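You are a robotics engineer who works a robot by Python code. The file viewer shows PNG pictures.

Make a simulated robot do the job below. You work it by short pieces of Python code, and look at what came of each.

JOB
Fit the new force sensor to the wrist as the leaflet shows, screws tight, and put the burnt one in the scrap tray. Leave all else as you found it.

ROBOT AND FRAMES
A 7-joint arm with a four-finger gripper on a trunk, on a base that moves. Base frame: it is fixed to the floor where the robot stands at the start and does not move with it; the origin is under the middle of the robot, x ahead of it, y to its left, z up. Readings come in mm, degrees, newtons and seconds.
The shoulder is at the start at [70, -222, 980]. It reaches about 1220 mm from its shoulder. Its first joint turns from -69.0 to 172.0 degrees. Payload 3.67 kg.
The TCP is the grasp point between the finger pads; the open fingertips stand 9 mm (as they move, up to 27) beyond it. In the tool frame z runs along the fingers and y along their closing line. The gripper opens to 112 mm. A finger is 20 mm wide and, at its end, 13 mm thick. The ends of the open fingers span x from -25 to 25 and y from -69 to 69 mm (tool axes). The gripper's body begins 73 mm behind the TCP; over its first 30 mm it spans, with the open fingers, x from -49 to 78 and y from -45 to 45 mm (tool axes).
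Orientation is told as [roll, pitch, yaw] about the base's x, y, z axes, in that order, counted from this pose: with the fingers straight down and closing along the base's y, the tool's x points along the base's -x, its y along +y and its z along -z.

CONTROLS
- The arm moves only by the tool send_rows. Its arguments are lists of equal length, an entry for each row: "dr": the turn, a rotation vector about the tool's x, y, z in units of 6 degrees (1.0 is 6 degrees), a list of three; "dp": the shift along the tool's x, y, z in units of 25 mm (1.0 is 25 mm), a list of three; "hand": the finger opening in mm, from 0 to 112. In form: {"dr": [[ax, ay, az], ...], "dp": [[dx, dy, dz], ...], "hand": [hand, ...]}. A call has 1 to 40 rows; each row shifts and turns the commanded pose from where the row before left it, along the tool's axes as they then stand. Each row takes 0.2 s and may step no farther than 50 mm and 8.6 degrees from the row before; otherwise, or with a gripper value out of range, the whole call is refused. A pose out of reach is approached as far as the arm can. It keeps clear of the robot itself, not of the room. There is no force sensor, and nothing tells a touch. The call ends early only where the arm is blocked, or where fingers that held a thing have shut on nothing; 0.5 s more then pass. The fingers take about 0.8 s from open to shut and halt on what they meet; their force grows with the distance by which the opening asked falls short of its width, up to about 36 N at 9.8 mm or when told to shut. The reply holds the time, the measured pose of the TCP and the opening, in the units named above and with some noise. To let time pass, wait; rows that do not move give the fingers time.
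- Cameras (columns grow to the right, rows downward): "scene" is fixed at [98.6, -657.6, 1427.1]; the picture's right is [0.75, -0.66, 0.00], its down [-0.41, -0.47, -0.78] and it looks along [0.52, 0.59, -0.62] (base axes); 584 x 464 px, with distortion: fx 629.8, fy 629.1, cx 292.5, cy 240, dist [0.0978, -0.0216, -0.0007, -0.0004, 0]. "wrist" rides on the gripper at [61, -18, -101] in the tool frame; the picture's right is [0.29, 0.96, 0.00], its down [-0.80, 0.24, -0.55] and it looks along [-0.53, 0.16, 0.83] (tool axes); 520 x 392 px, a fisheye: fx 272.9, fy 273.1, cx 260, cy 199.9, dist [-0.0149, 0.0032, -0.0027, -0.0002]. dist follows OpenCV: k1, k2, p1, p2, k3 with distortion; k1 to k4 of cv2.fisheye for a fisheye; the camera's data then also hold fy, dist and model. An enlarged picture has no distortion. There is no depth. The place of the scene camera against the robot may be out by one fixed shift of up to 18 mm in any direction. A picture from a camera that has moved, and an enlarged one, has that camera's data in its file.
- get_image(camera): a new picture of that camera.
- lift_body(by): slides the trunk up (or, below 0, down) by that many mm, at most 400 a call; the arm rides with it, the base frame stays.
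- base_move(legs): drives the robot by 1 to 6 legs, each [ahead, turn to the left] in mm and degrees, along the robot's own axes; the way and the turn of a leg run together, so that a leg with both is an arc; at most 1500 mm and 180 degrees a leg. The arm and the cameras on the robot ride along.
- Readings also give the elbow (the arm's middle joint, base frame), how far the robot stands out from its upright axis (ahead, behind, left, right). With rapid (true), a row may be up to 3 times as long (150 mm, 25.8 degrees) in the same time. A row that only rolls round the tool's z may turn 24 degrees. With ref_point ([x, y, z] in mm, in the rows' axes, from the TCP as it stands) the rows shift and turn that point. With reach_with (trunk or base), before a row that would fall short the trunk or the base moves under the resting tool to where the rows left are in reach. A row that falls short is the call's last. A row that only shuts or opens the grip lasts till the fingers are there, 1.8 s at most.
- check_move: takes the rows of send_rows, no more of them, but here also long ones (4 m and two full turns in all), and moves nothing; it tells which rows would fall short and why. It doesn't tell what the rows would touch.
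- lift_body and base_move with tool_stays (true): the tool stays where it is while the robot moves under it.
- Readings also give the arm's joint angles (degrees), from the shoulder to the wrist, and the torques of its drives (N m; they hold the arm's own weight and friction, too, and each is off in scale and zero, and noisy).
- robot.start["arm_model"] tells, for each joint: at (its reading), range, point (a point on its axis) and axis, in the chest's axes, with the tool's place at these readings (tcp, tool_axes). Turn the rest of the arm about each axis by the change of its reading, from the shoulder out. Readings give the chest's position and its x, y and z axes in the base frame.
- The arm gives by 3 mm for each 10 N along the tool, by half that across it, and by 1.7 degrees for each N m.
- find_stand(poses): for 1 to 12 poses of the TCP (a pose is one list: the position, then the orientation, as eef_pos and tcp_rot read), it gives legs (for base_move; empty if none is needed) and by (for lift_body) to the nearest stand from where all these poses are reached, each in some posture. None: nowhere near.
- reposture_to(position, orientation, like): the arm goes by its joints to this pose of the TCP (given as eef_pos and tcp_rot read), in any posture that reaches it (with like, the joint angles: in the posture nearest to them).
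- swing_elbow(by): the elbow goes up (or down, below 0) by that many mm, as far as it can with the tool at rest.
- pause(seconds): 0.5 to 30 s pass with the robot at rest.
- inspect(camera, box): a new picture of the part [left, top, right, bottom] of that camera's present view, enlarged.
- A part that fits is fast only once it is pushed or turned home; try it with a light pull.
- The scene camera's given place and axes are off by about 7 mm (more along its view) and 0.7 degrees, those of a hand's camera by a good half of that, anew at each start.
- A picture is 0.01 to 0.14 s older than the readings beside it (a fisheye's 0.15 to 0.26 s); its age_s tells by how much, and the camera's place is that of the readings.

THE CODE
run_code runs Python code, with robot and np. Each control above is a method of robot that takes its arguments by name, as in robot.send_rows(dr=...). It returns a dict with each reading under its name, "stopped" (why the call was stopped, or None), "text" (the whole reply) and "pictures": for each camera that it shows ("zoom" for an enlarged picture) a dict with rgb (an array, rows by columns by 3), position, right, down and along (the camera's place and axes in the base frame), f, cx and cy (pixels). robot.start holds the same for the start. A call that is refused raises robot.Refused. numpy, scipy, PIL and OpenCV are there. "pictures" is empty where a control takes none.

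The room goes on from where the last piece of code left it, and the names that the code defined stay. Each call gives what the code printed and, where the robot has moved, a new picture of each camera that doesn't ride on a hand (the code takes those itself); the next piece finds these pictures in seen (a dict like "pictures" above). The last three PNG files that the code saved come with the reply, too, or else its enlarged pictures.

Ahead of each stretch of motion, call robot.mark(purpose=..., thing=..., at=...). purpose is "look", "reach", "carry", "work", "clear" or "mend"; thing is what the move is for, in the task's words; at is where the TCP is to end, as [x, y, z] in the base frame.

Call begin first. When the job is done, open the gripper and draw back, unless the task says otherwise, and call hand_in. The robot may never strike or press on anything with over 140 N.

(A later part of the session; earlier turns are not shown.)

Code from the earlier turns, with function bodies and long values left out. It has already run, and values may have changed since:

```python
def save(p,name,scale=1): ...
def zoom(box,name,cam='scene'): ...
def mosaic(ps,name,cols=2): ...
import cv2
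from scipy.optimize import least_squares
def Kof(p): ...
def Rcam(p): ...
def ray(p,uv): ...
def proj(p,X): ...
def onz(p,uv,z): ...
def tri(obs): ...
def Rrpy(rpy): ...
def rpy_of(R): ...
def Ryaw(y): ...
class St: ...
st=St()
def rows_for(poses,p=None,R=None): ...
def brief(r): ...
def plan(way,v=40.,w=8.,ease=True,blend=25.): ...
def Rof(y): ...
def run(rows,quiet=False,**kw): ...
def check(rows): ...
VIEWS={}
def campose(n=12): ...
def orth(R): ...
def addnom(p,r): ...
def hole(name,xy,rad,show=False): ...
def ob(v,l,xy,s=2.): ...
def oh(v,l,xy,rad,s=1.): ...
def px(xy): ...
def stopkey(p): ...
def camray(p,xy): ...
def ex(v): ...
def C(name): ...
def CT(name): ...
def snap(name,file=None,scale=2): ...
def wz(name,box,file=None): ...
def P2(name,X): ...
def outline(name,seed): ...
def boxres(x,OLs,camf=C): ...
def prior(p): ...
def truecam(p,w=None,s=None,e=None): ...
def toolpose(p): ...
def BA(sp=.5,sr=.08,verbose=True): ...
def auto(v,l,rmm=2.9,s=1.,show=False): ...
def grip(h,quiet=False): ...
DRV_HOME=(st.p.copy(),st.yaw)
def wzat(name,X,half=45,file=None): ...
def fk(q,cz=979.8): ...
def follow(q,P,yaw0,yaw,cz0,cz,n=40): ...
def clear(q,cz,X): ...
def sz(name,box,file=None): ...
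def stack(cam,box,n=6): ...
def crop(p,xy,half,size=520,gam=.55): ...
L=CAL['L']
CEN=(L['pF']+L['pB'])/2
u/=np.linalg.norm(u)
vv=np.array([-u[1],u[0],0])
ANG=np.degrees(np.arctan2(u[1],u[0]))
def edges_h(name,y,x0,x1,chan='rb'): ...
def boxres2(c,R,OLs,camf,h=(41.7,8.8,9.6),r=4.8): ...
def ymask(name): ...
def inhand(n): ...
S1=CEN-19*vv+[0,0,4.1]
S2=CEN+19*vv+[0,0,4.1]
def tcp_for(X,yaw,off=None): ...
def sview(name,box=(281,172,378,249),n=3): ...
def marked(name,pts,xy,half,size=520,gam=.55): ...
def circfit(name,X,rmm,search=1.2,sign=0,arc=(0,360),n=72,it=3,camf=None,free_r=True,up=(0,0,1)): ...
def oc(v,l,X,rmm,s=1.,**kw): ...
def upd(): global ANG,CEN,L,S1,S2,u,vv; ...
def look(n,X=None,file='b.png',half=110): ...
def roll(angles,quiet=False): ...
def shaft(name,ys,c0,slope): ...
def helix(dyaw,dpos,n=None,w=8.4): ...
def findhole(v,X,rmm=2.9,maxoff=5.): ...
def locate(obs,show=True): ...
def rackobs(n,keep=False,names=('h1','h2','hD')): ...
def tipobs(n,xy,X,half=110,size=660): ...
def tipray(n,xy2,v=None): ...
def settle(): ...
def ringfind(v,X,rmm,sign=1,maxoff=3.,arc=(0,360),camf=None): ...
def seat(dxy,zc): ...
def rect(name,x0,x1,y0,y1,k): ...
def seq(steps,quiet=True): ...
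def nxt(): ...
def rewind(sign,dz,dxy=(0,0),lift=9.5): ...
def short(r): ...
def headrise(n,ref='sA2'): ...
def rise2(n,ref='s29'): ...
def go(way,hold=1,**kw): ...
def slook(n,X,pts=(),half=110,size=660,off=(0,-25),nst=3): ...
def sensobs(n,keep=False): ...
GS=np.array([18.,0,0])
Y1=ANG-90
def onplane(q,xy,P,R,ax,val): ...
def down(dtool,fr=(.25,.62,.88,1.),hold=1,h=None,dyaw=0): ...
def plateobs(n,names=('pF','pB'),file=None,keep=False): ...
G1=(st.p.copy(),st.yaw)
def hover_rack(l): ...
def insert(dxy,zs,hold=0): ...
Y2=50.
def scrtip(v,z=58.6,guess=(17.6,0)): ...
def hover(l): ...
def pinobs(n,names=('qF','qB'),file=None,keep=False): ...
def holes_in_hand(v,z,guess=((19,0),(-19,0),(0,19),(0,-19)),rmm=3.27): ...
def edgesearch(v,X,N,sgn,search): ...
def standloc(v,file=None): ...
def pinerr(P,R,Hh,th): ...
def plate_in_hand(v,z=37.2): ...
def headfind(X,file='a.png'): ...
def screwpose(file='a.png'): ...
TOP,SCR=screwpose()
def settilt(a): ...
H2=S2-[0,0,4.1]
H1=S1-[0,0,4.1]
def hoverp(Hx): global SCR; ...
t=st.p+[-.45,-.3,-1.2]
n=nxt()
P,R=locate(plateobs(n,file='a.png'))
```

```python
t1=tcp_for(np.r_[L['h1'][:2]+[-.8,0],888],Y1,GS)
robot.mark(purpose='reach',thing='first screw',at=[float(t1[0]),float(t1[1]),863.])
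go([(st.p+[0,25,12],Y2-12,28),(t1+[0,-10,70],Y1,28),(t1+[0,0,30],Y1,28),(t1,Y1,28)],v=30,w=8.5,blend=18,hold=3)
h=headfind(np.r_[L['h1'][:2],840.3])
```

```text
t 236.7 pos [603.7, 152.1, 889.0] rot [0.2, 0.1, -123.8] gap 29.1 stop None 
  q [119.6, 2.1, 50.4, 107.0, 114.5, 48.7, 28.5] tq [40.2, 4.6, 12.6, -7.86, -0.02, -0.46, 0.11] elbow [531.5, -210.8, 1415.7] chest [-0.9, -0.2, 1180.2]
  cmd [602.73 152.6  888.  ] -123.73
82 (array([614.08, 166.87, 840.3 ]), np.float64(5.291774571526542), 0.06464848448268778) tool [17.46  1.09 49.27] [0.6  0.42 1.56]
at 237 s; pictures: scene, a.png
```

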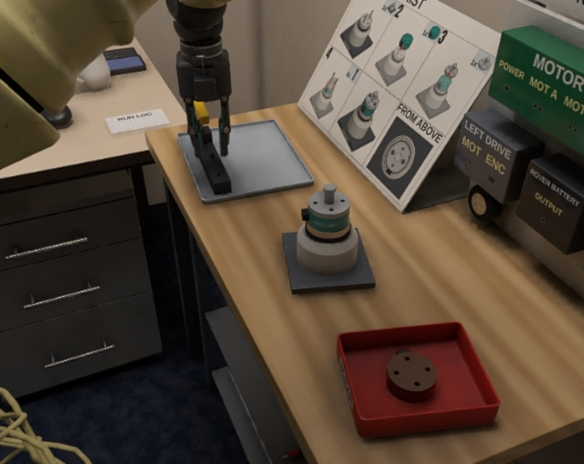

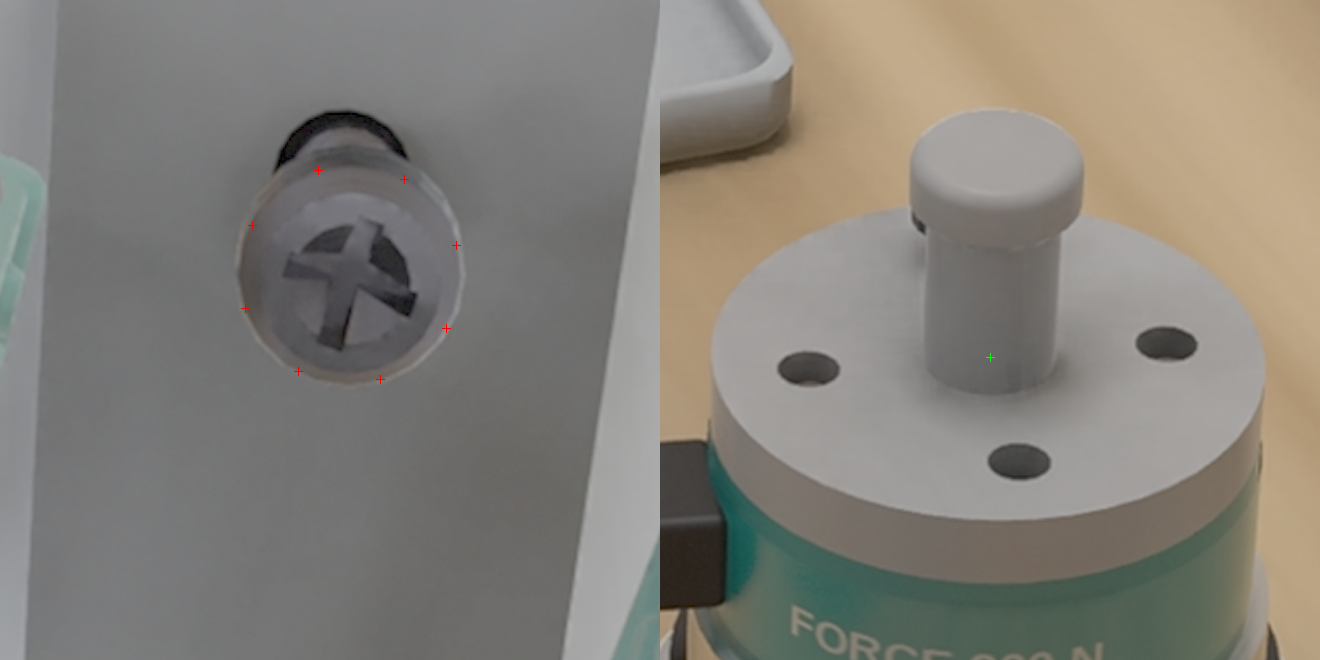

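```python
down([-.6,.7,25.6],hold=0,h=24)
grip(3)
assert 7<st.last['finger_gap']<12
robot.mark(purpose='carry',thing='first screw',at=G1[0].tolist())
run([(st.p+[0,0,z],st.yaw,3) for z in (3,9,18,28,38,44)])
TOP,SCR=screwpose()
n=nxt(); snap('v'+n); P,R=toolpose('v'+n); mosaic([slook(n,P+R@SCR,[P+R@TOP],half=200,off=(0,-90))],'b.png',1)
```

```text
t 238.0 pos [604.5, 152.3, 862.2] rot [0.2, 0.1, -123.8] gap 23.5 stop None 
  q [118.2, 0.9, 48.5, 106.4, 113.3, 46.6, 29.2] tq [39.59, 4.28, 12.53, -7.73, -0.08, -0.54, 0.2] elbow [542.0, -203.2, 1406.0] chest [-1.0, -0.2, 1179.6]
  cmd [602.98 151.71 862.4 ] -123.73
t 239.4 pos [604.6, 152.3, 861.7] rot [0.2, 0.1, -123.8] gap 11.0 stop None 
  q [118.1, 0.9, 48.5, 106.4, 113.3, 46.5, 29.2] tq [39.45, 4.33, 12.18, -7.51, 0.09, -0.54, 0.09] elbow [540.6, -201.5, 1403.1] chest [-1.0, 0.0, 1179.6]
  cmd [602.98 151.71 862.4 ] -123.73
t 240.9 pos [603.5, 151.0, 906.7] rot [0.1, 0.2, -123.8] gap 11.0 stop None 
  q [120.8, 2.9, 51.2, 107.4, 115.8, 49.6, 27.7] tq [38.74, 4.28, 12.9, -8.73, 0.12, -0.42, 0.13] elbow [527.6, -218.0, 1426.3] chest [-1.2, -0.2, 1179.6]
  cmd [602.98 151.71 906.4 ] -123.73
83 top face (array([17.25,  0.38, 21.3 ]), np.float64(4.328282591501293), 0.0659153868904312)
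tip (array([18.36,  0.07, 58.6 ]), np.float64(2.9970791361687237), 0.019927878136270838)
at 241 s; pictures: scene, a.png, b.png
```

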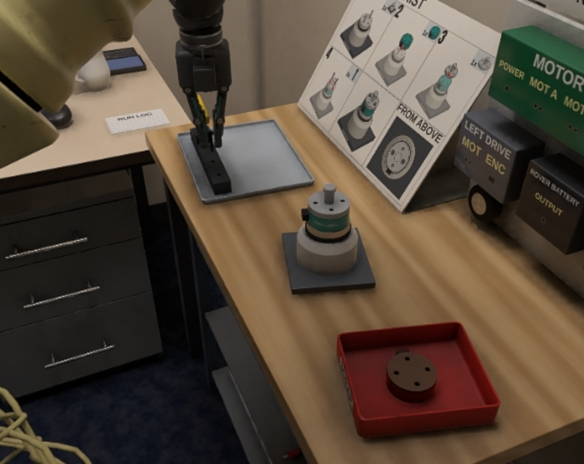

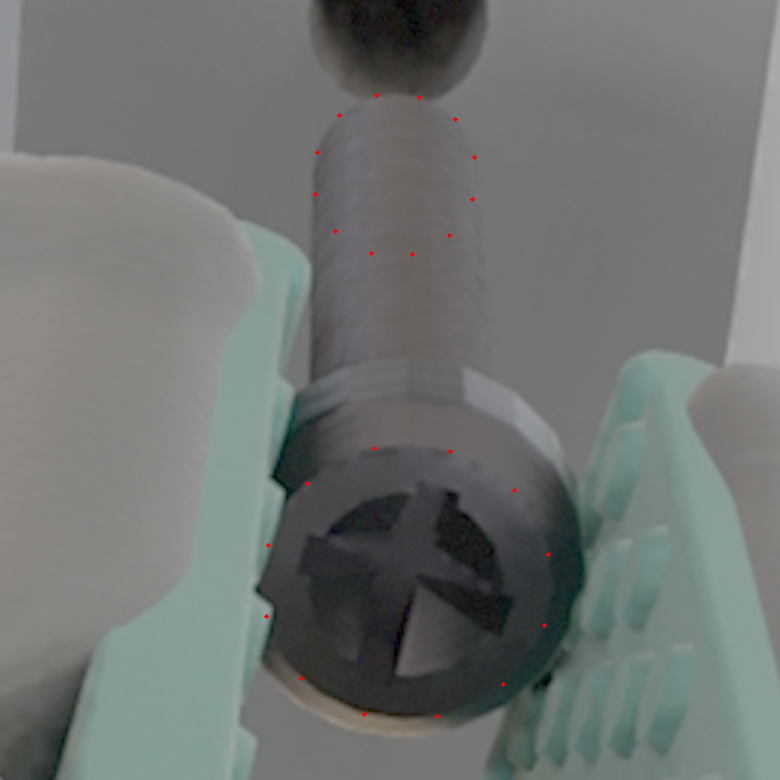

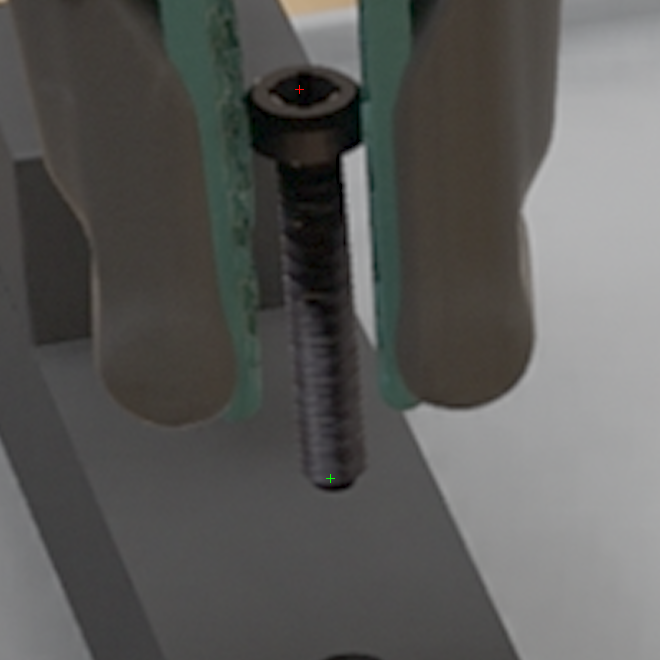

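```python
HD=np.array([17.25,.35,21.3]); settilt(SCR-HD)
t=tcp_for(H1+[0,.5,4],Y1,SCR)
go([(st.p+[0,-15,60],None,None),(t+[5,110,45],Y1,None),(t+[0,0,42],Y1,None),(t,Y1,None)],v=28,w=8.3,blend=16,hold=3)
d=hoverp(H1)
```

```text
t 244.8 pos [578.0, -169.1, 974.9] rot [0.3, -1.5, -123.9] gap 11.0 stop None 
  q [134.5, 37.5, 38.5, 126.7, 109.1, 57.2, 11.2] tq [32.5, -12.72, 13.72, -7.5, -0.07, -0.48, 0.28] elbow [394.6, -521.0, 1459.2] chest [-1.1, -0.5, 1179.9]
  cmd [ 578.79 -168.81  975.62] -123.73
locate [ 1.21  0.09 -0.08  0.   -0.03 -0.23] cost 2.0 n 2
hole [-0.03  0.01  0.  ] (np.float64(3.2701293654219827), 0.022542740002050365)
tip (array([18.93, -0.15, 58.6 ]), np.float64(3.1760862598683737), 0.03151767039177411) [18.36  0.07 60.3 ]
85 tip-hole [0.27 0.93 3.4 ] [0.29 0.92 3.4 ] [ 0.22  0.38 -0.62]
at 245 s; pictures: scene, b.png
```

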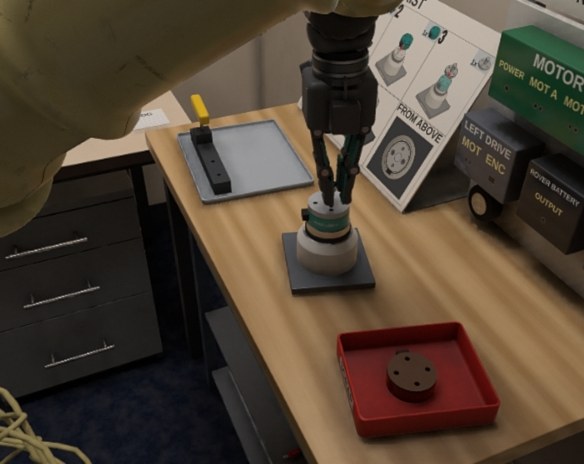

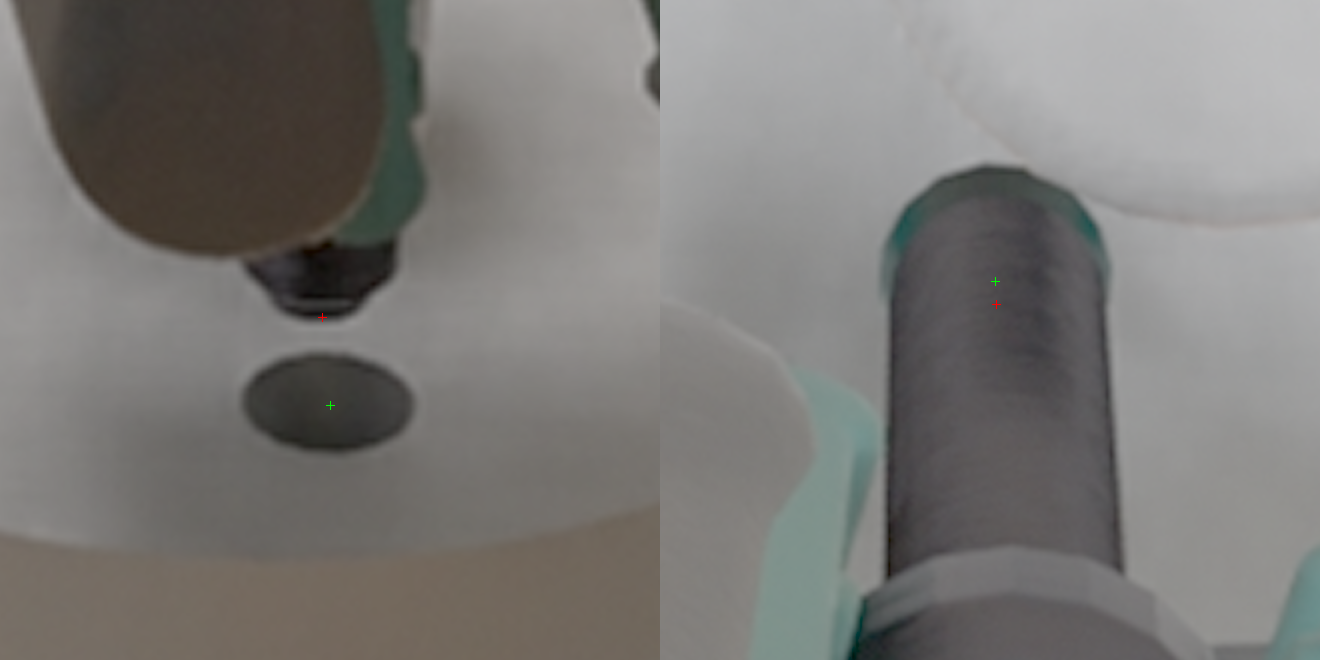

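```python
insert((-.35,-1.05),(1.5,3,5,8,11),hold=2)
n=nxt(); snap('v'+n); VIEWS['v'+n+'s']=stack('wrist',[218,85,305,172],3); P,R=locate(plateobs(n)); e=P+R@HD-H1; print(n,P+R@SCR-H1,e)
mosaic([slook(n,H1,half=250),marked('v'+n+'s',[(H1,(0,255,0))],(516,580),260,660,.4)],'b.png')
```

```text
t 246.3 pos [577.9, -170.8, 965.8] rot [0.5, -1.6, -123.8] gap 11.0 stop None 
  q [133.8, 37.4, 37.9, 127.0, 107.9, 56.3, 11.9] tq [32.41, -12.08, 13.3, -6.78, 0.13, -0.51, 0.19] elbow [397.4, -519.4, 1454.8] chest [-1.0, -0.5, 1179.9]
  cmd [ 578.44 -169.86  964.62] -123.73
locate [-0.1   0.47 -0.72  0.    0.01 -0.2 ] cost 1.3 n 2
86 [-1.28 -0.14 -6.68] [-1.28 -0.14 32.33]
at 246 s; pictures: scene, b.png
```

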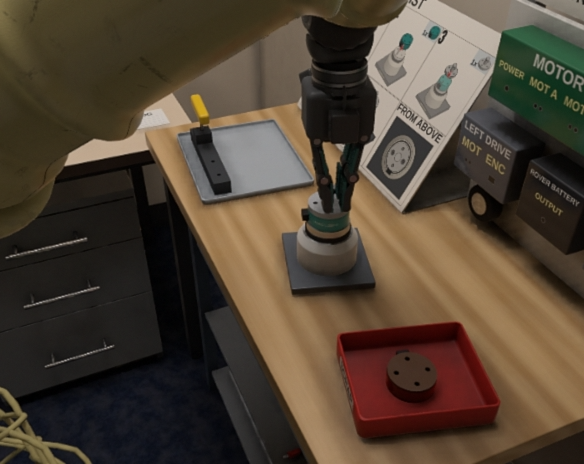

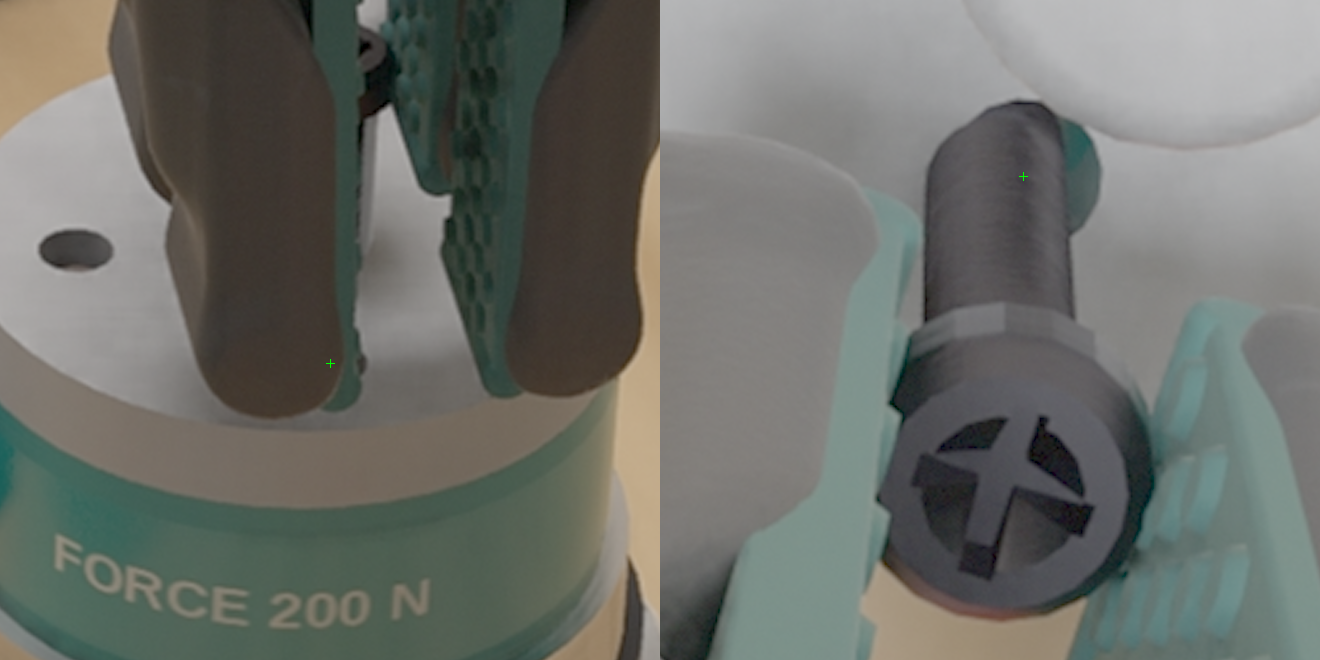

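```python
insert((1.1,0),(.3,2,6,12),hold=2)
n=nxt(); snap('v'+n); P,R=locate(plateobs(n)); e=P+R@HD-H1; print(n,P+R@SCR-H1,e)
if e[2]<22.5:
    insert(-e[:2]*.7,(2,7,10.5,e[2]-8.9),hold=2)
n=nxt(); snap('v'+n); VIEWS['v'+n+'s']=stack('wrist',[218,85,305,172],3); P,R=locate(plateobs(n)); e=P+R@HD-H1; print(n,P+R@SCR-H1,e)
mosaic([slook(n,H1,half=250),marked('v'+n+'s',[(H1,(0,255,0))],(516,580),260,660,.4)],'b.png')
```

```text
t 247.7 pos [579.8, -170.0, 952.6] rot [0.4, -1.5, -123.9] gap 11.0 stop None 
  q [132.7, 36.9, 37.5, 126.7, 106.8, 55.3, 12.4] tq [33.4, -12.02, 13.16, -6.11, 0.08, -0.34, 0.29] elbow [402.2, -512.7, 1450.9] chest [-1.0, -0.3, 1179.9]
  cmd [ 579.54 -169.86  952.62] -123.73
locate [-0.13  0.31  0.01  0.   -0.   -0.2 ] cost 0.3 n 2
87 [  0.6   -0.44 -18.91] [ 0.59 -0.5  20.1 ]
t 248.9 pos [579.6, -170.6, 941.3] rot [0.5, -1.6, -123.9] gap 11.0 stop None 
  q [131.8, 36.6, 36.9, 126.8, 105.6, 54.4, 13.3] tq [32.62, -12.71, 13.92, -5.64, 0.55, -0.59, 0.12] elbow [409.1, -512.4, 1444.2] chest [-0.9, -0.6, 1179.9]
  cmd [ 579.13 -169.5   941.41] -123.73
locate [ 0.42 -0.2  -0.09 -0.   -0.01 -0.15] cost 0.4 n 2
88 [  0.07  -0.44 -30.79] [ 0.06 -0.4   8.22]
at 249 s; pictures: scene, b.png
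```

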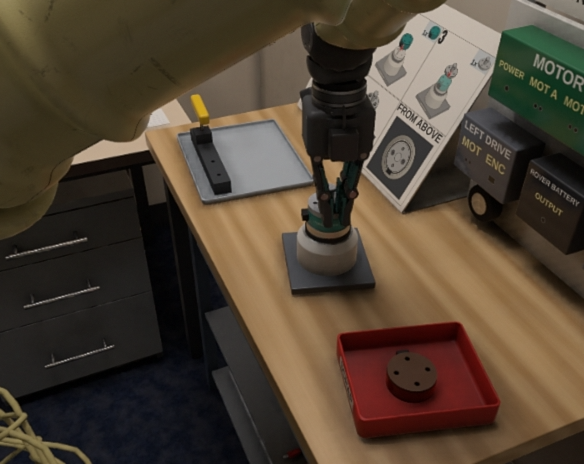

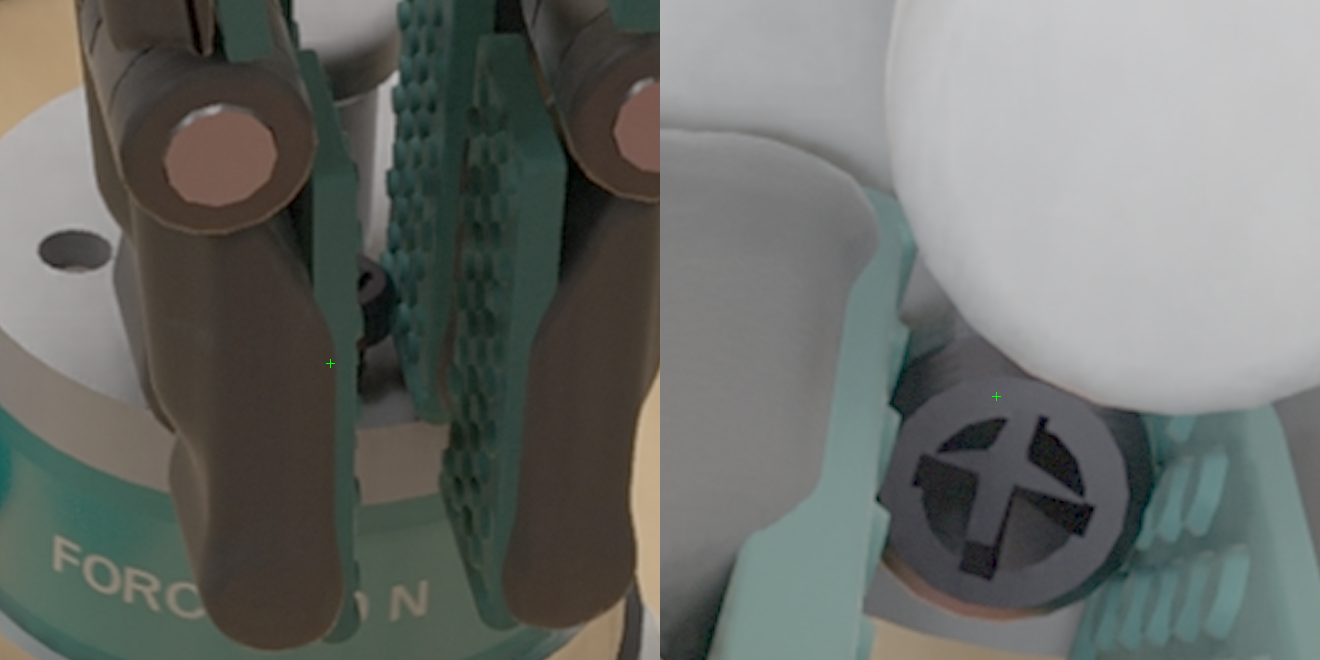

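```python
robot.mark(purpose='clear',thing='first screw',at=(st.p+[0,0,34]).tolist())
grip(26,True); st.tilt=np.eye(3)
run([(st.p+[0,0,z],st.yaw,26) for z in (6,18,29,34,34)])
n=nxt(); snap('v'+n); P,R=locate(plateobs(n,file='a.png')); sview('s'+n); print(n,headrise('s'+n),rise2('s'+n))
c=proj(C('v'+n),CEN); VIEWS['v'+n+'s']=stack('wrist',[c[0]-48,c[1]-48,c[0]+48,c[1]+48],6)
def topview(v,X,half=6.5,k=50,gam=.45):
    s=np.arange(-half,half,1/k); G=X+s[None,:,None]*u-s[:,None,None]*vv; uv=proj(C(v),G.reshape(-1,3)).reshape(len(s),len(s),2).astype(np.float32)
    a=cv2.remap(VIEWS[v]['rgb'].astype(np.float32),uv[...,0],uv[...,1],cv2.INTER_CUBIC); a=np.ascontiguousarray((np.clip(a/160,0,1)**gam*255).astype(np.uint8)); m=len(s)//2
    cv2.line(a,(0,m),(2*m,m),(255,0,0),1); cv2.line(a,(m,0),(m,2*m),(255,0,0),1); return dict(rgb=a)
mosaic([topview('v'+n+'s',S1+[0,0,4.8]),topview('v'+n+'s',S2+[0,0,4.8])],'b.png'); save(VIEWS['s'+n],'c.png',2)
```

```text
t 250.7 pos [578.9, -170.9, 974.8] rot [0.1, -0.1, -124.0] gap 25.9 stop None 
  q [134.7, 38.7, 38.3, 127.2, 108.5, 56.1, 11.1] tq [31.77, -13.84, 13.24, -7.5, 0.11, -0.39, 0.08] elbow [391.3, -527.3, 1452.4] chest [-0.9, -0.3, 1179.9]
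  cmd [ 579.13 -169.5   975.41] -123.73
locate [-0.36  0.49 -1.77  0.    0.03 -0.05] cost 4.0 n 2
89 4.59 -2.11
at 251 s; pictures: scene, a.png, b.png, c.png
```

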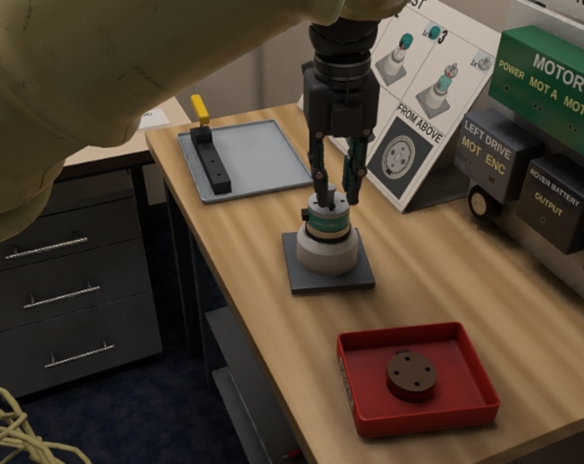

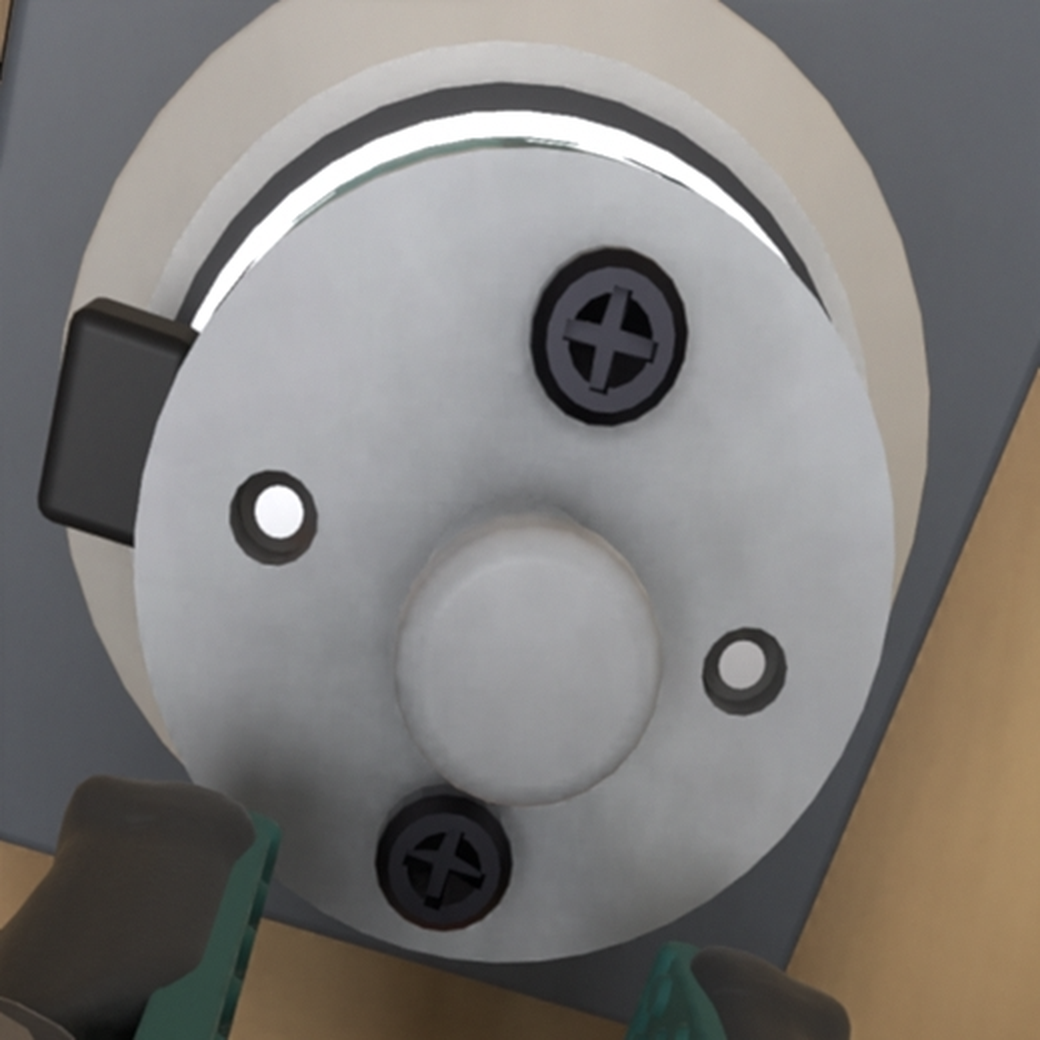

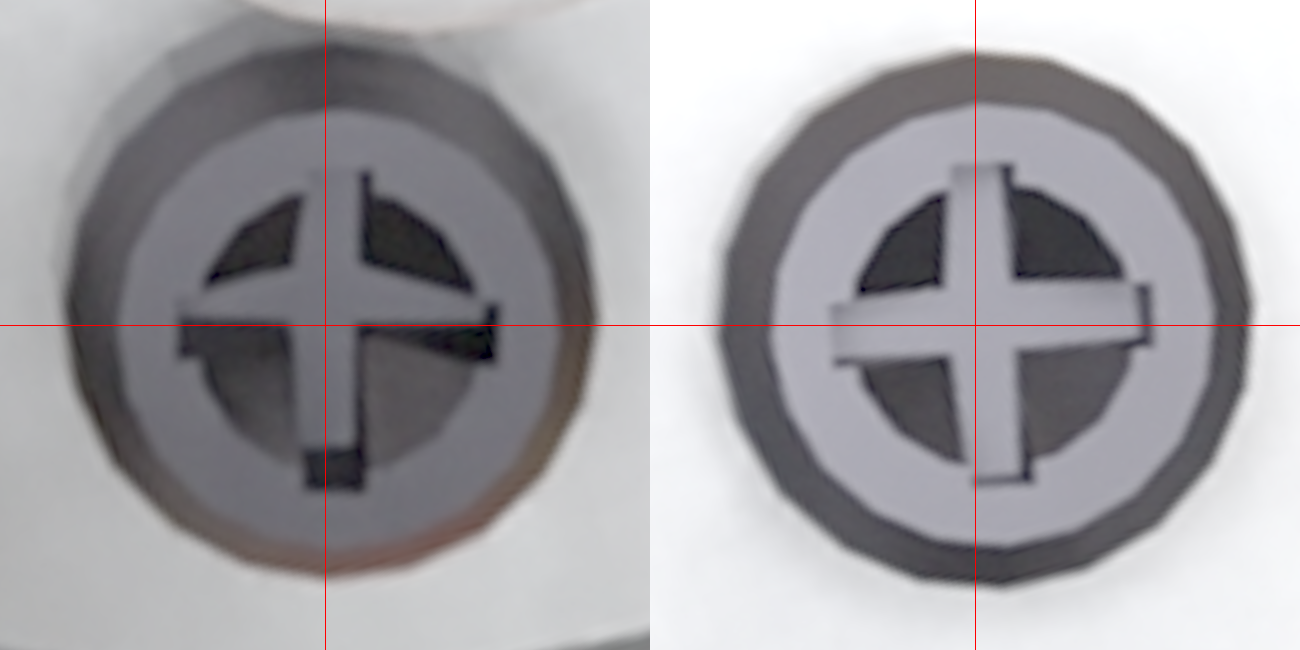

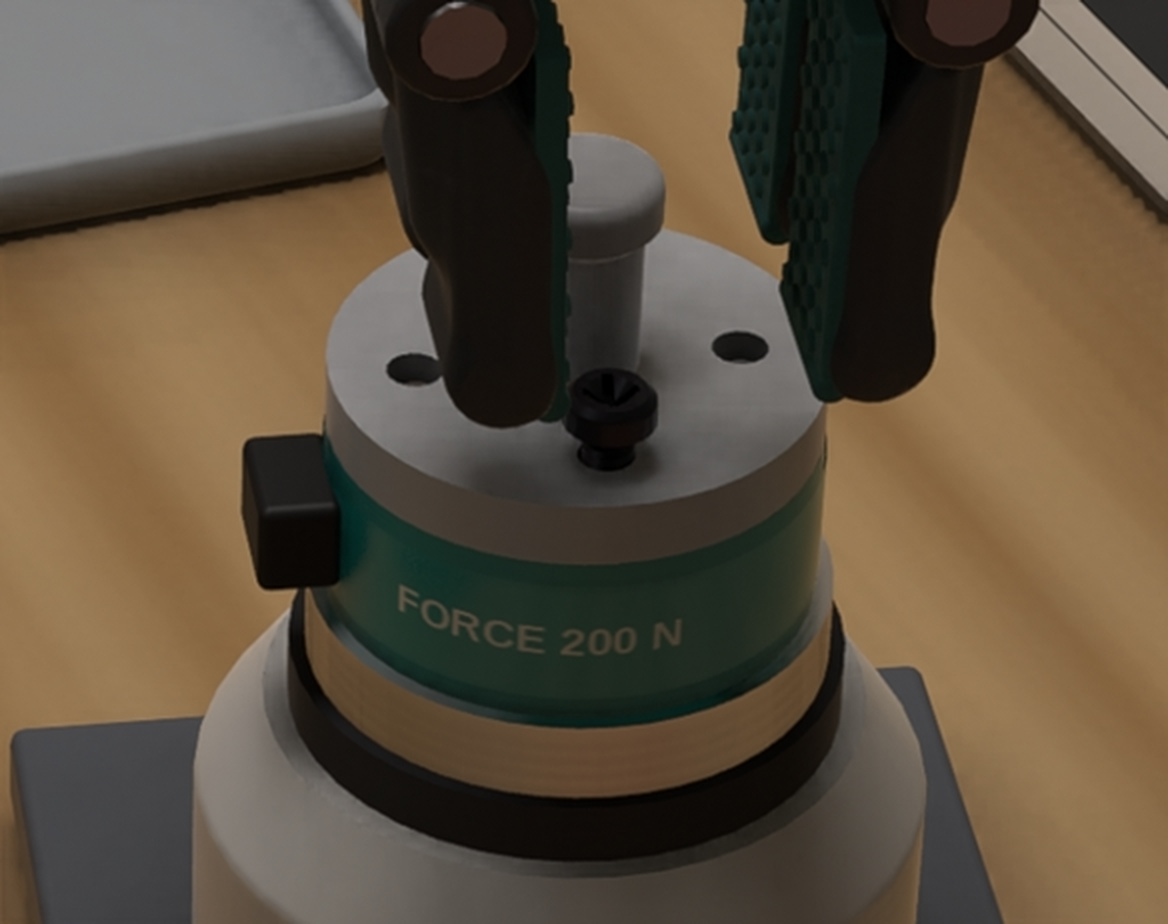

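```python
y=DRV_HOME[1]; t1=np.r_[L['hD'][:2]-[.7,.5],942]
robot.mark(purpose='reach',thing='screwdriver',at=[float(t1[0]),float(t1[1]),897.])
go([(st.p+[4,25,12],None,30),(t1+[0,0,42],y,42),(t1,y,42)],v=34,blend=22,hold=3)
n=nxt(); snap('v'+n); wz('v'+n+'a',[165,50,335,285],'a.png'); v='v'+n+'a'; P,R=toolpose(v)
ol={v:outline(v,tuple(float(x) for x in P2(v,np.r_[L['hD'][:2],895])))}
so=least_squares(lambda x:np.r_[boxres2(x[:3],ex([0,0,x[3]]),ol,C),(x[2]-888.9)],[643.3,241,889,67],loss='soft_l1',f_scale=.2); print(n,so.x,np.std(so.fun),R.T@(so.x[:3]-P),R.T@(L['hD']-P))
for l in ('rkA','rkB','rkC','rkD','h2'): print(l,P2(v,L[l]))
```

```text
t 254.4 pos [642.2, 240.4, 941.6] rot [0.1, 0.1, -113.2] gap 40.8 stop None 
  q [117.5, -2.7, 57.5, 94.2, 119.8, 58.2, 13.3] tq [42.14, 7.63, 14.48, -9.06, 0.04, -0.5, 0.2] elbow [539.9, -164.6, 1402.0] chest [0.1, -1.0, 1179.7]
  cmd [643.07 241.11 942.  ] -112.81
90 [642.43 241.7  887.85  67.01] 0.2174083223064607 [ 0.66 -0.05 53.58] [ 1.07  1.23 95.28]
rkA [547.43  75.52]
rkB [702.44 126.05]
rkC [359.08 860.26]
rkD [462.97 881.48]
h2 [429.3  806.32]
at 254 s; pictures: scene, a.png
```

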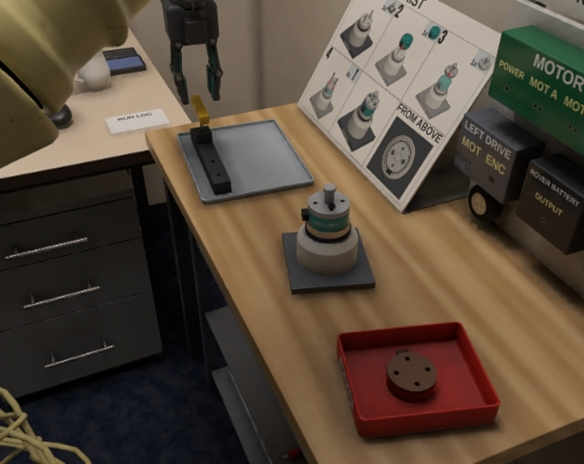

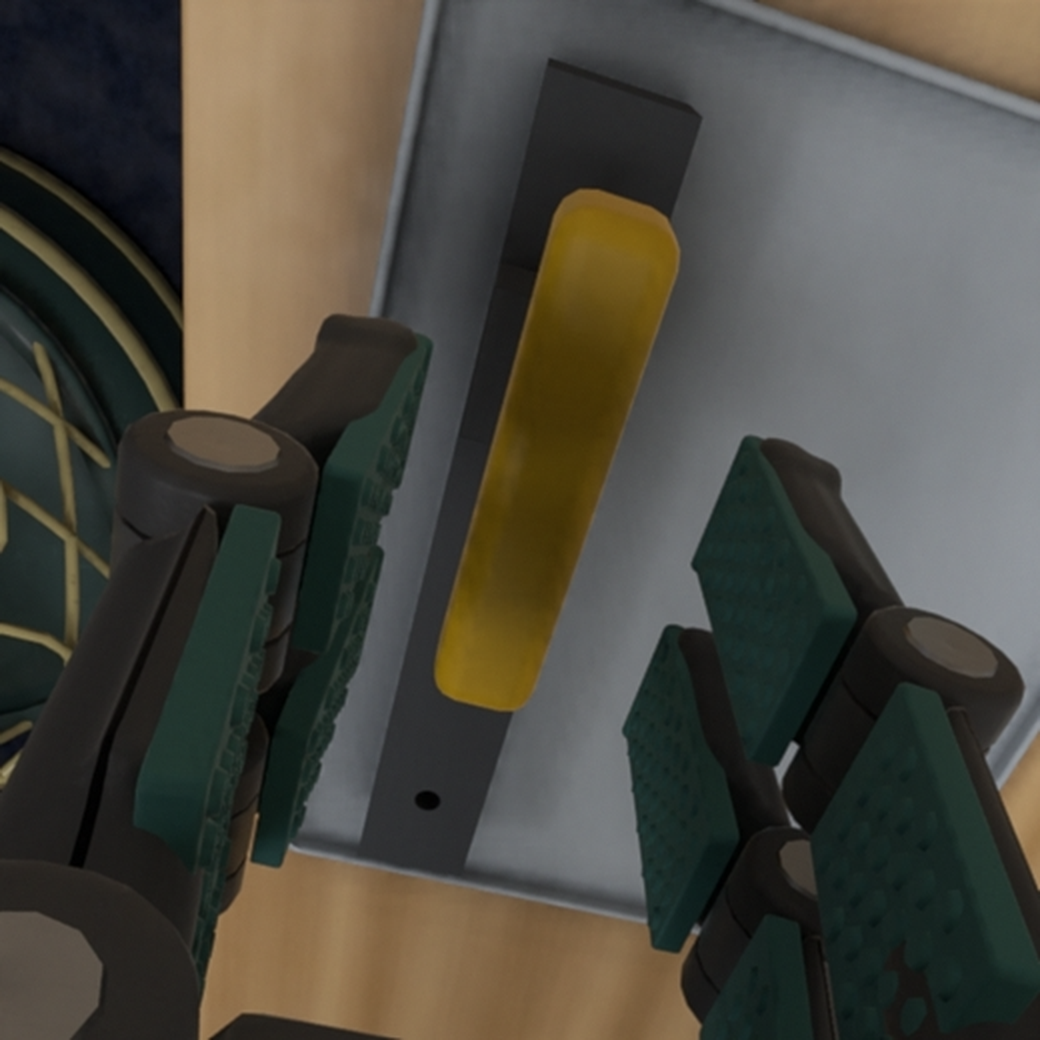

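```python
P,R=locate([(v,L['rkA'],(546,68),.3),(v,L['rkB'],(703,118),.3),(v,L['rkC'],(357,853),.4),(v,L['rkD'],(462,876),.4),(v,L['h2'],hole(v,(427,800),12),.15)])
so=least_squares(lambda x:np.r_[boxres2(x[:3],ex([0,0,x[3]]),ol,C),(x[2]-888.9)*3],[643.3,241,889,67],loss='soft_l1',f_scale=.2); a=R.T@(so.x[:3]-P); b=R.T@(L['hD']-P); print(a,b,P-st.p)
m=(a+b)/2
down([m[0]-.3,m[1]*.7,45.2],fr=(.2,.5,.8,.95,1),hold=0,h=36)
grip(0); DRV3=(st.p.copy(),st.yaw)
n=nxt(); wz('v'+n+'a',[165,50,335,285],'a.png'); inhand('v'+n+'a')
robot.mark(purpose='carry',thing='screwdriver',at=[float(S1[0]),float(S1[1]),1017.])
run(plan([(st.p+[0,0,72],None,None)],v=25))
r=robot.lift_body(by=75); st.last=r; brief(r); st.p=st.p+[0,0,75]; print(np.array(r['eef_pos'])-st.p)
n=nxt(); snap('v'+n); wz('v'+n+'a',[165,50,335,285]); inhand('v'+n+'a'); P,R=toolpose('v'+n); TIP=np.array([0,0,94.4])
mosaic([slook(n,P+R@TIP,[P+R@[0,0,70]],half=130,off=(0,-70))],'b.png',1); print(n)
```

```text
locate [ 0.08 -1.06  0.65 -0.1   0.02  0.12] cost 3.5 n 5
[ 0.76 -0.08 53.3 ] [ 2.17  0.71 95.92] [-0.79 -1.13  0.09]
t 255.9 pos [643.9, 240.6, 895.7] rot [-0.1, 0.1, -112.7] gap 36.0 stop None 
  q [114.5, -3.9, 55.5, 93.5, 117.3, 55.6, 13.9] tq [41.55, 5.26, 13.78, -9.21, 0.02, -0.54, 0.25] elbow [547.1, -153.8, 1373.4] chest [0.1, -1.1, 1179.7]
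  cmd [643.73 242.09 896.8 ] -112.81
t 256.4 pos [644.2, 240.6, 895.3] rot [0.1, 0.1, -113.4] gap 17.6 stop None 
  q [114.5, -4.0, 55.4, 93.5, 117.3, 55.6, 14.4] tq [42.7, 6.31, 14.64, -8.86, 0.1, -0.56, 0.04] elbow [549.8, -154.7, 1372.7] chest [0.1, -1.1, 1179.7]
  cmd [643.73 242.09 896.8 ] -112.81
v91a [-1.21  0.14  8.36 -0.15 -0.08] 0.1547711124202266
t 257.9 pos [645.1, 242.2, 967.5] rot [0.1, 0.1, -113.3] gap 17.6 stop None 
  q [118.6, -2.1, 59.0, 93.7, 121.0, 60.1, 12.5] tq [41.43, 6.86, 14.19, -10.4, 0.02, -0.54, 0.15] elbow [534.6, -173.7, 1411.7] chest [-0.3, 0.8, 1179.5]
  cmd [643.73 242.09 968.8 ] -112.81
t 259.3 pos [646.4, 241.6, 1042.4] rot [0.1, 0.0, -113.3] gap 17.6 stop None 
  q [118.9, -2.3, 58.7, 93.7, 121.4, 59.9, 12.3] tq [42.16, 7.45, 15.05, -10.38, 0.16, -0.36, 0.18] elbow [529.5, -170.1, 1487.8] chest [0.7, 0.7, 1254.9]
[ 2.67 -0.49 -1.4 ]
v92a [-1.39  0.12  7.98  0.19  0.03] 0.10429555187909667
92
at 259 s; pictures: scene, a.png, b.png
```

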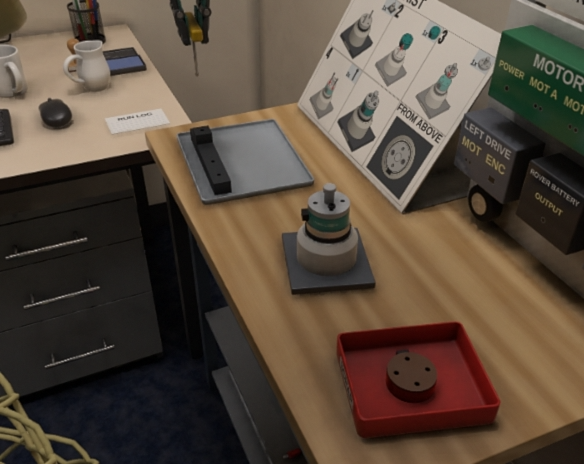

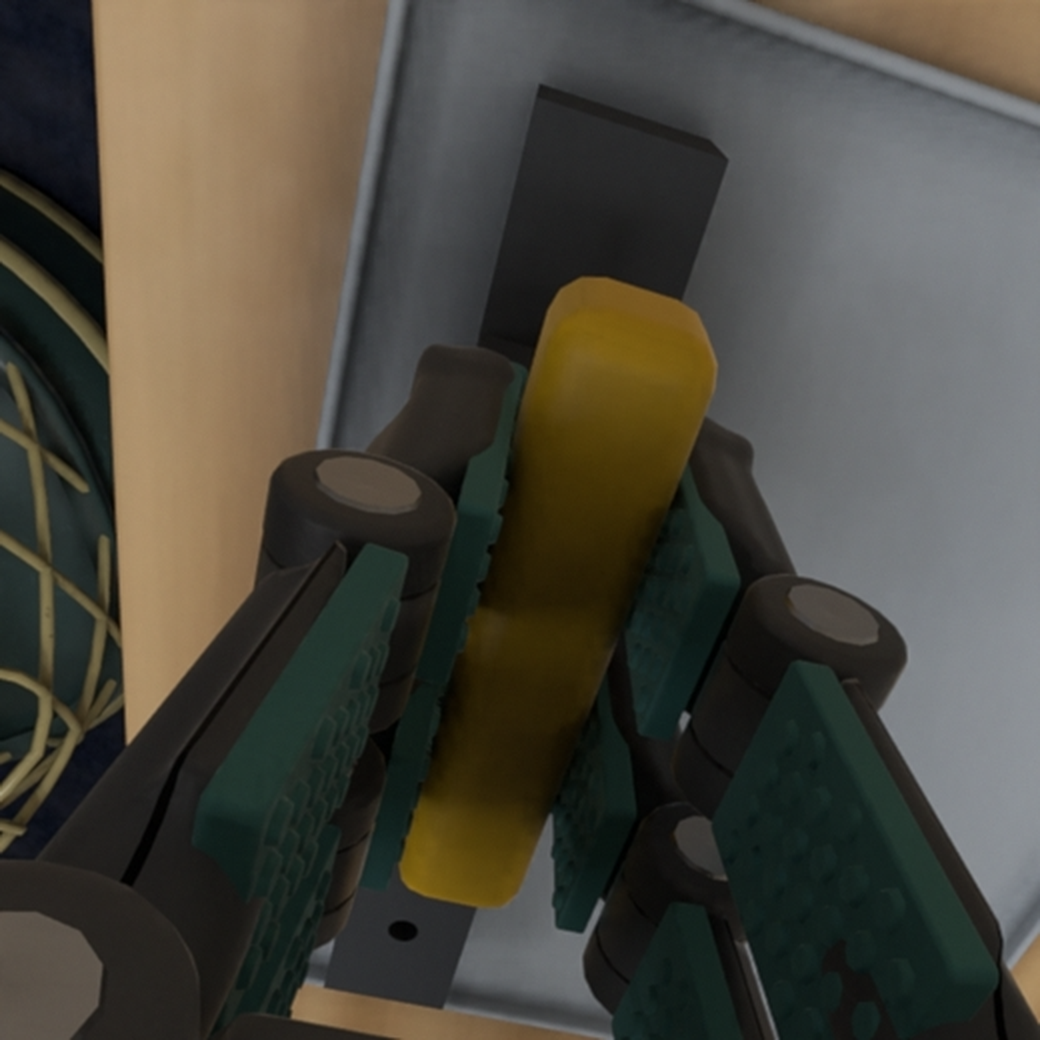

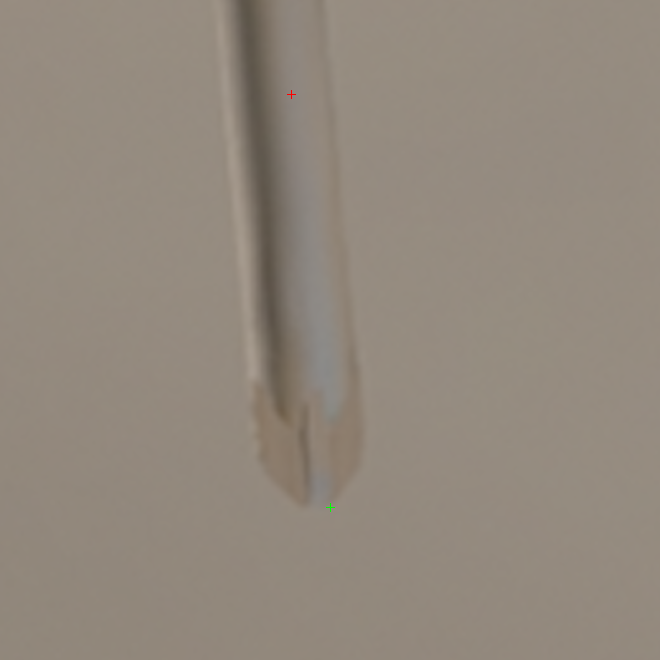

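```python
TIP=np.array([-.7,0,94.3]); t=np.r_[S1[:2],1045]
go([(t,ANG,None)],v=34,w=8.4,hold=3)
n=nxt(); snap('v'+n); wz('v'+n+'c',[190,20,340,160]); P,R=standloc('v'+n+'c','a.png'); print(n,P-st.p,rpy_of(R))
mosaic([slook(n,P+R@TIP,[P+R@[-.85,0,75]],half=110,off=(0,-60))],'b.png',1)
```

```text
t 262.8 pos [587.8, -156.9, 1044.6] rot [0.1, -0.1, -34.0] gap 17.6 stop None 
  q [123.5, 44.2, 51.9, 125.9, 102.2, 66.1, -74.8] tq [33.25, -12.02, 15.43, -5.44, 0.07, -0.52, 0.19] elbow [410.8, -563.2, 1454.5] chest [0.0, -1.8, 1255.1]
  cmd [ 588.45 -155.75 1045.  ] -33.98
standloc [-0.08  0.06 -0.33  0.04  0.04  0.18] median res [0.07, 0.09, 0.06, 0.03, 0.13]
93 [-1.33 -1.18 -0.55] [  0.06  -0.11 -33.83]
at 263 s; pictures: scene, a.png, b.png
```

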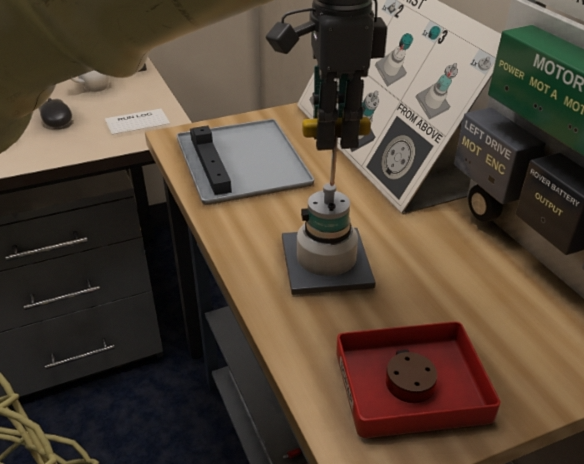

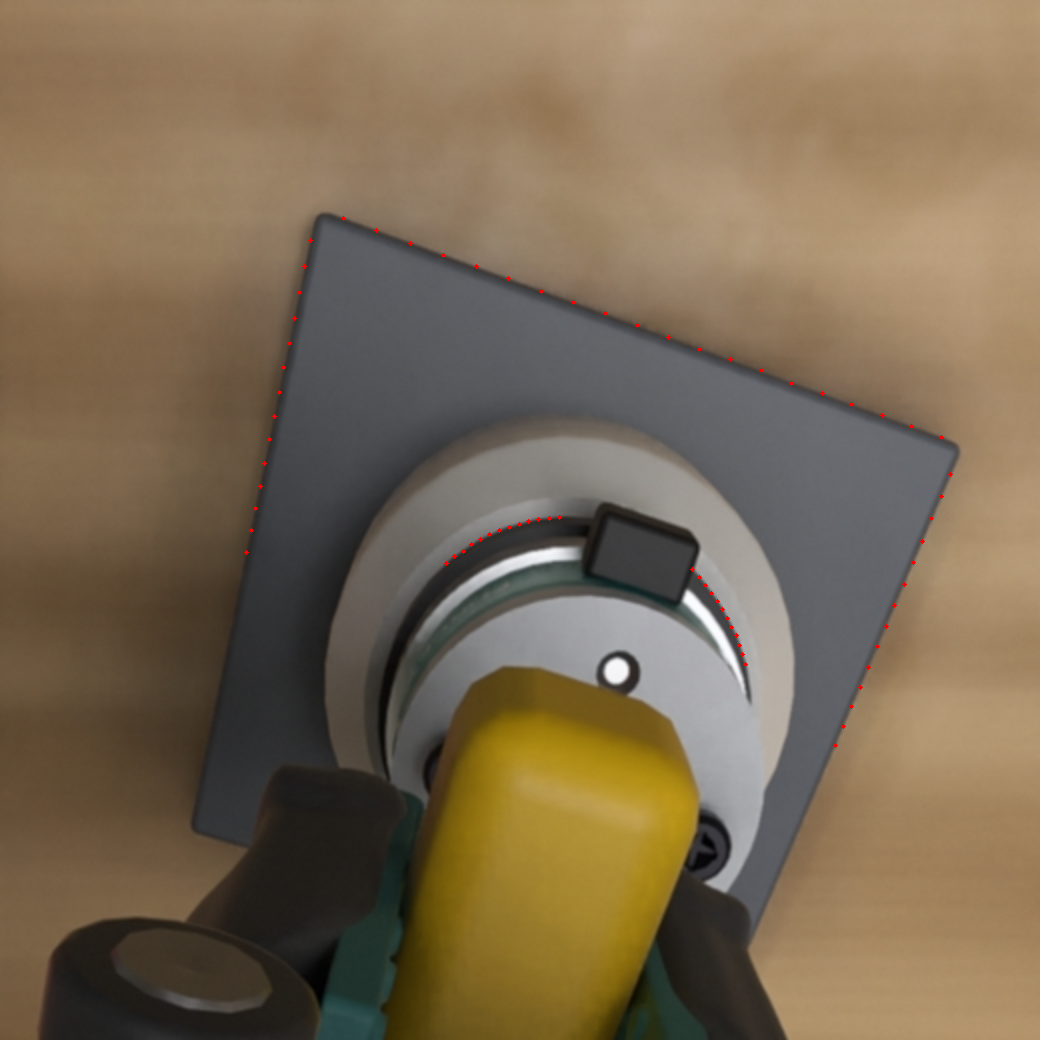

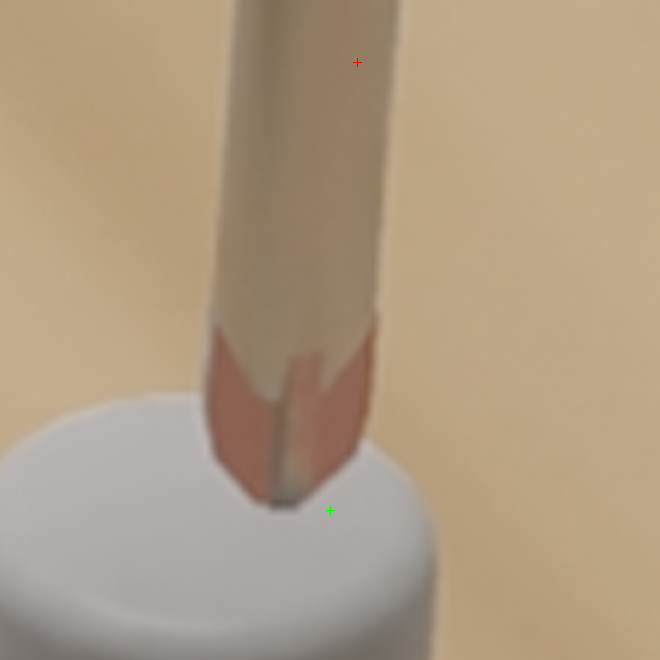

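```python
xy=np.array([283,497])/3-110+P2('s93',P+R@TIP)+[0,-60]; print(tipray('93',xy))
TIP=np.array([1.,0,94.])
YT=ANG+90-.8; Xn=st.p+st.R@[TIP[0],TIP[1],0]; Xt=S1+[.3,.6,4.8+3+TIP[2]]; d=Xt-Xn; dy=YT-st.yaw
robot.mark(purpose='reach',thing='first screw, with the screwdriver',at=Xt.tolist())
rest=dy-8*4
seq([(8,[d[0],d[1],d[2]*.3]),(8,d[2]*.3)]+[(rest/3,0)]*3+[(8,d[2]*.25),(8,d[2]*.1),(0,d[2]*.05),(0,0),(0,0),(0,0)],False)
n=nxt(); look(n,S1+[0,0,4.8]); wz('v'+n+'c',[180,20,345,170],'a.png'); print(n)
for l in ('bs1','bs2','bs3','bs4'): print(l,P2('v'+n+'c',L[l]))
```

```text
[array([ 0.95,  0.6 , 94.  ]), array([ 0.8 ,  1.34, 94.5 ]), array([ 0.65,  2.07, 95.  ])]
t 265.1 pos [589.1, -153.5, 1017.4] rot [0.2, 0.1, 54.8] gap 17.6 stop None 
  q [117.2, 45.4, 55.7, 125.4, 98.1, 68.0, -162.0] tq [34.87, -10.29, 15.91, -4.04, 0.02, -0.48, 0.16] elbow [422.4, -570.1, 1414.6] chest [0.2, -1.7, 1255.6]
tip-X [0.04 1.46 3.64] pose-cmd [-0.01  0.82  0.64] [ 0.13  0.06 54.79]
94
bs1 [ 616.62 1009.82]
bs2 [141.37 890.14]
bs3 [817.01 460.43]
bs4 [231.93 274.28]
at 265 s; pictures: scene, b.png, a.png
```

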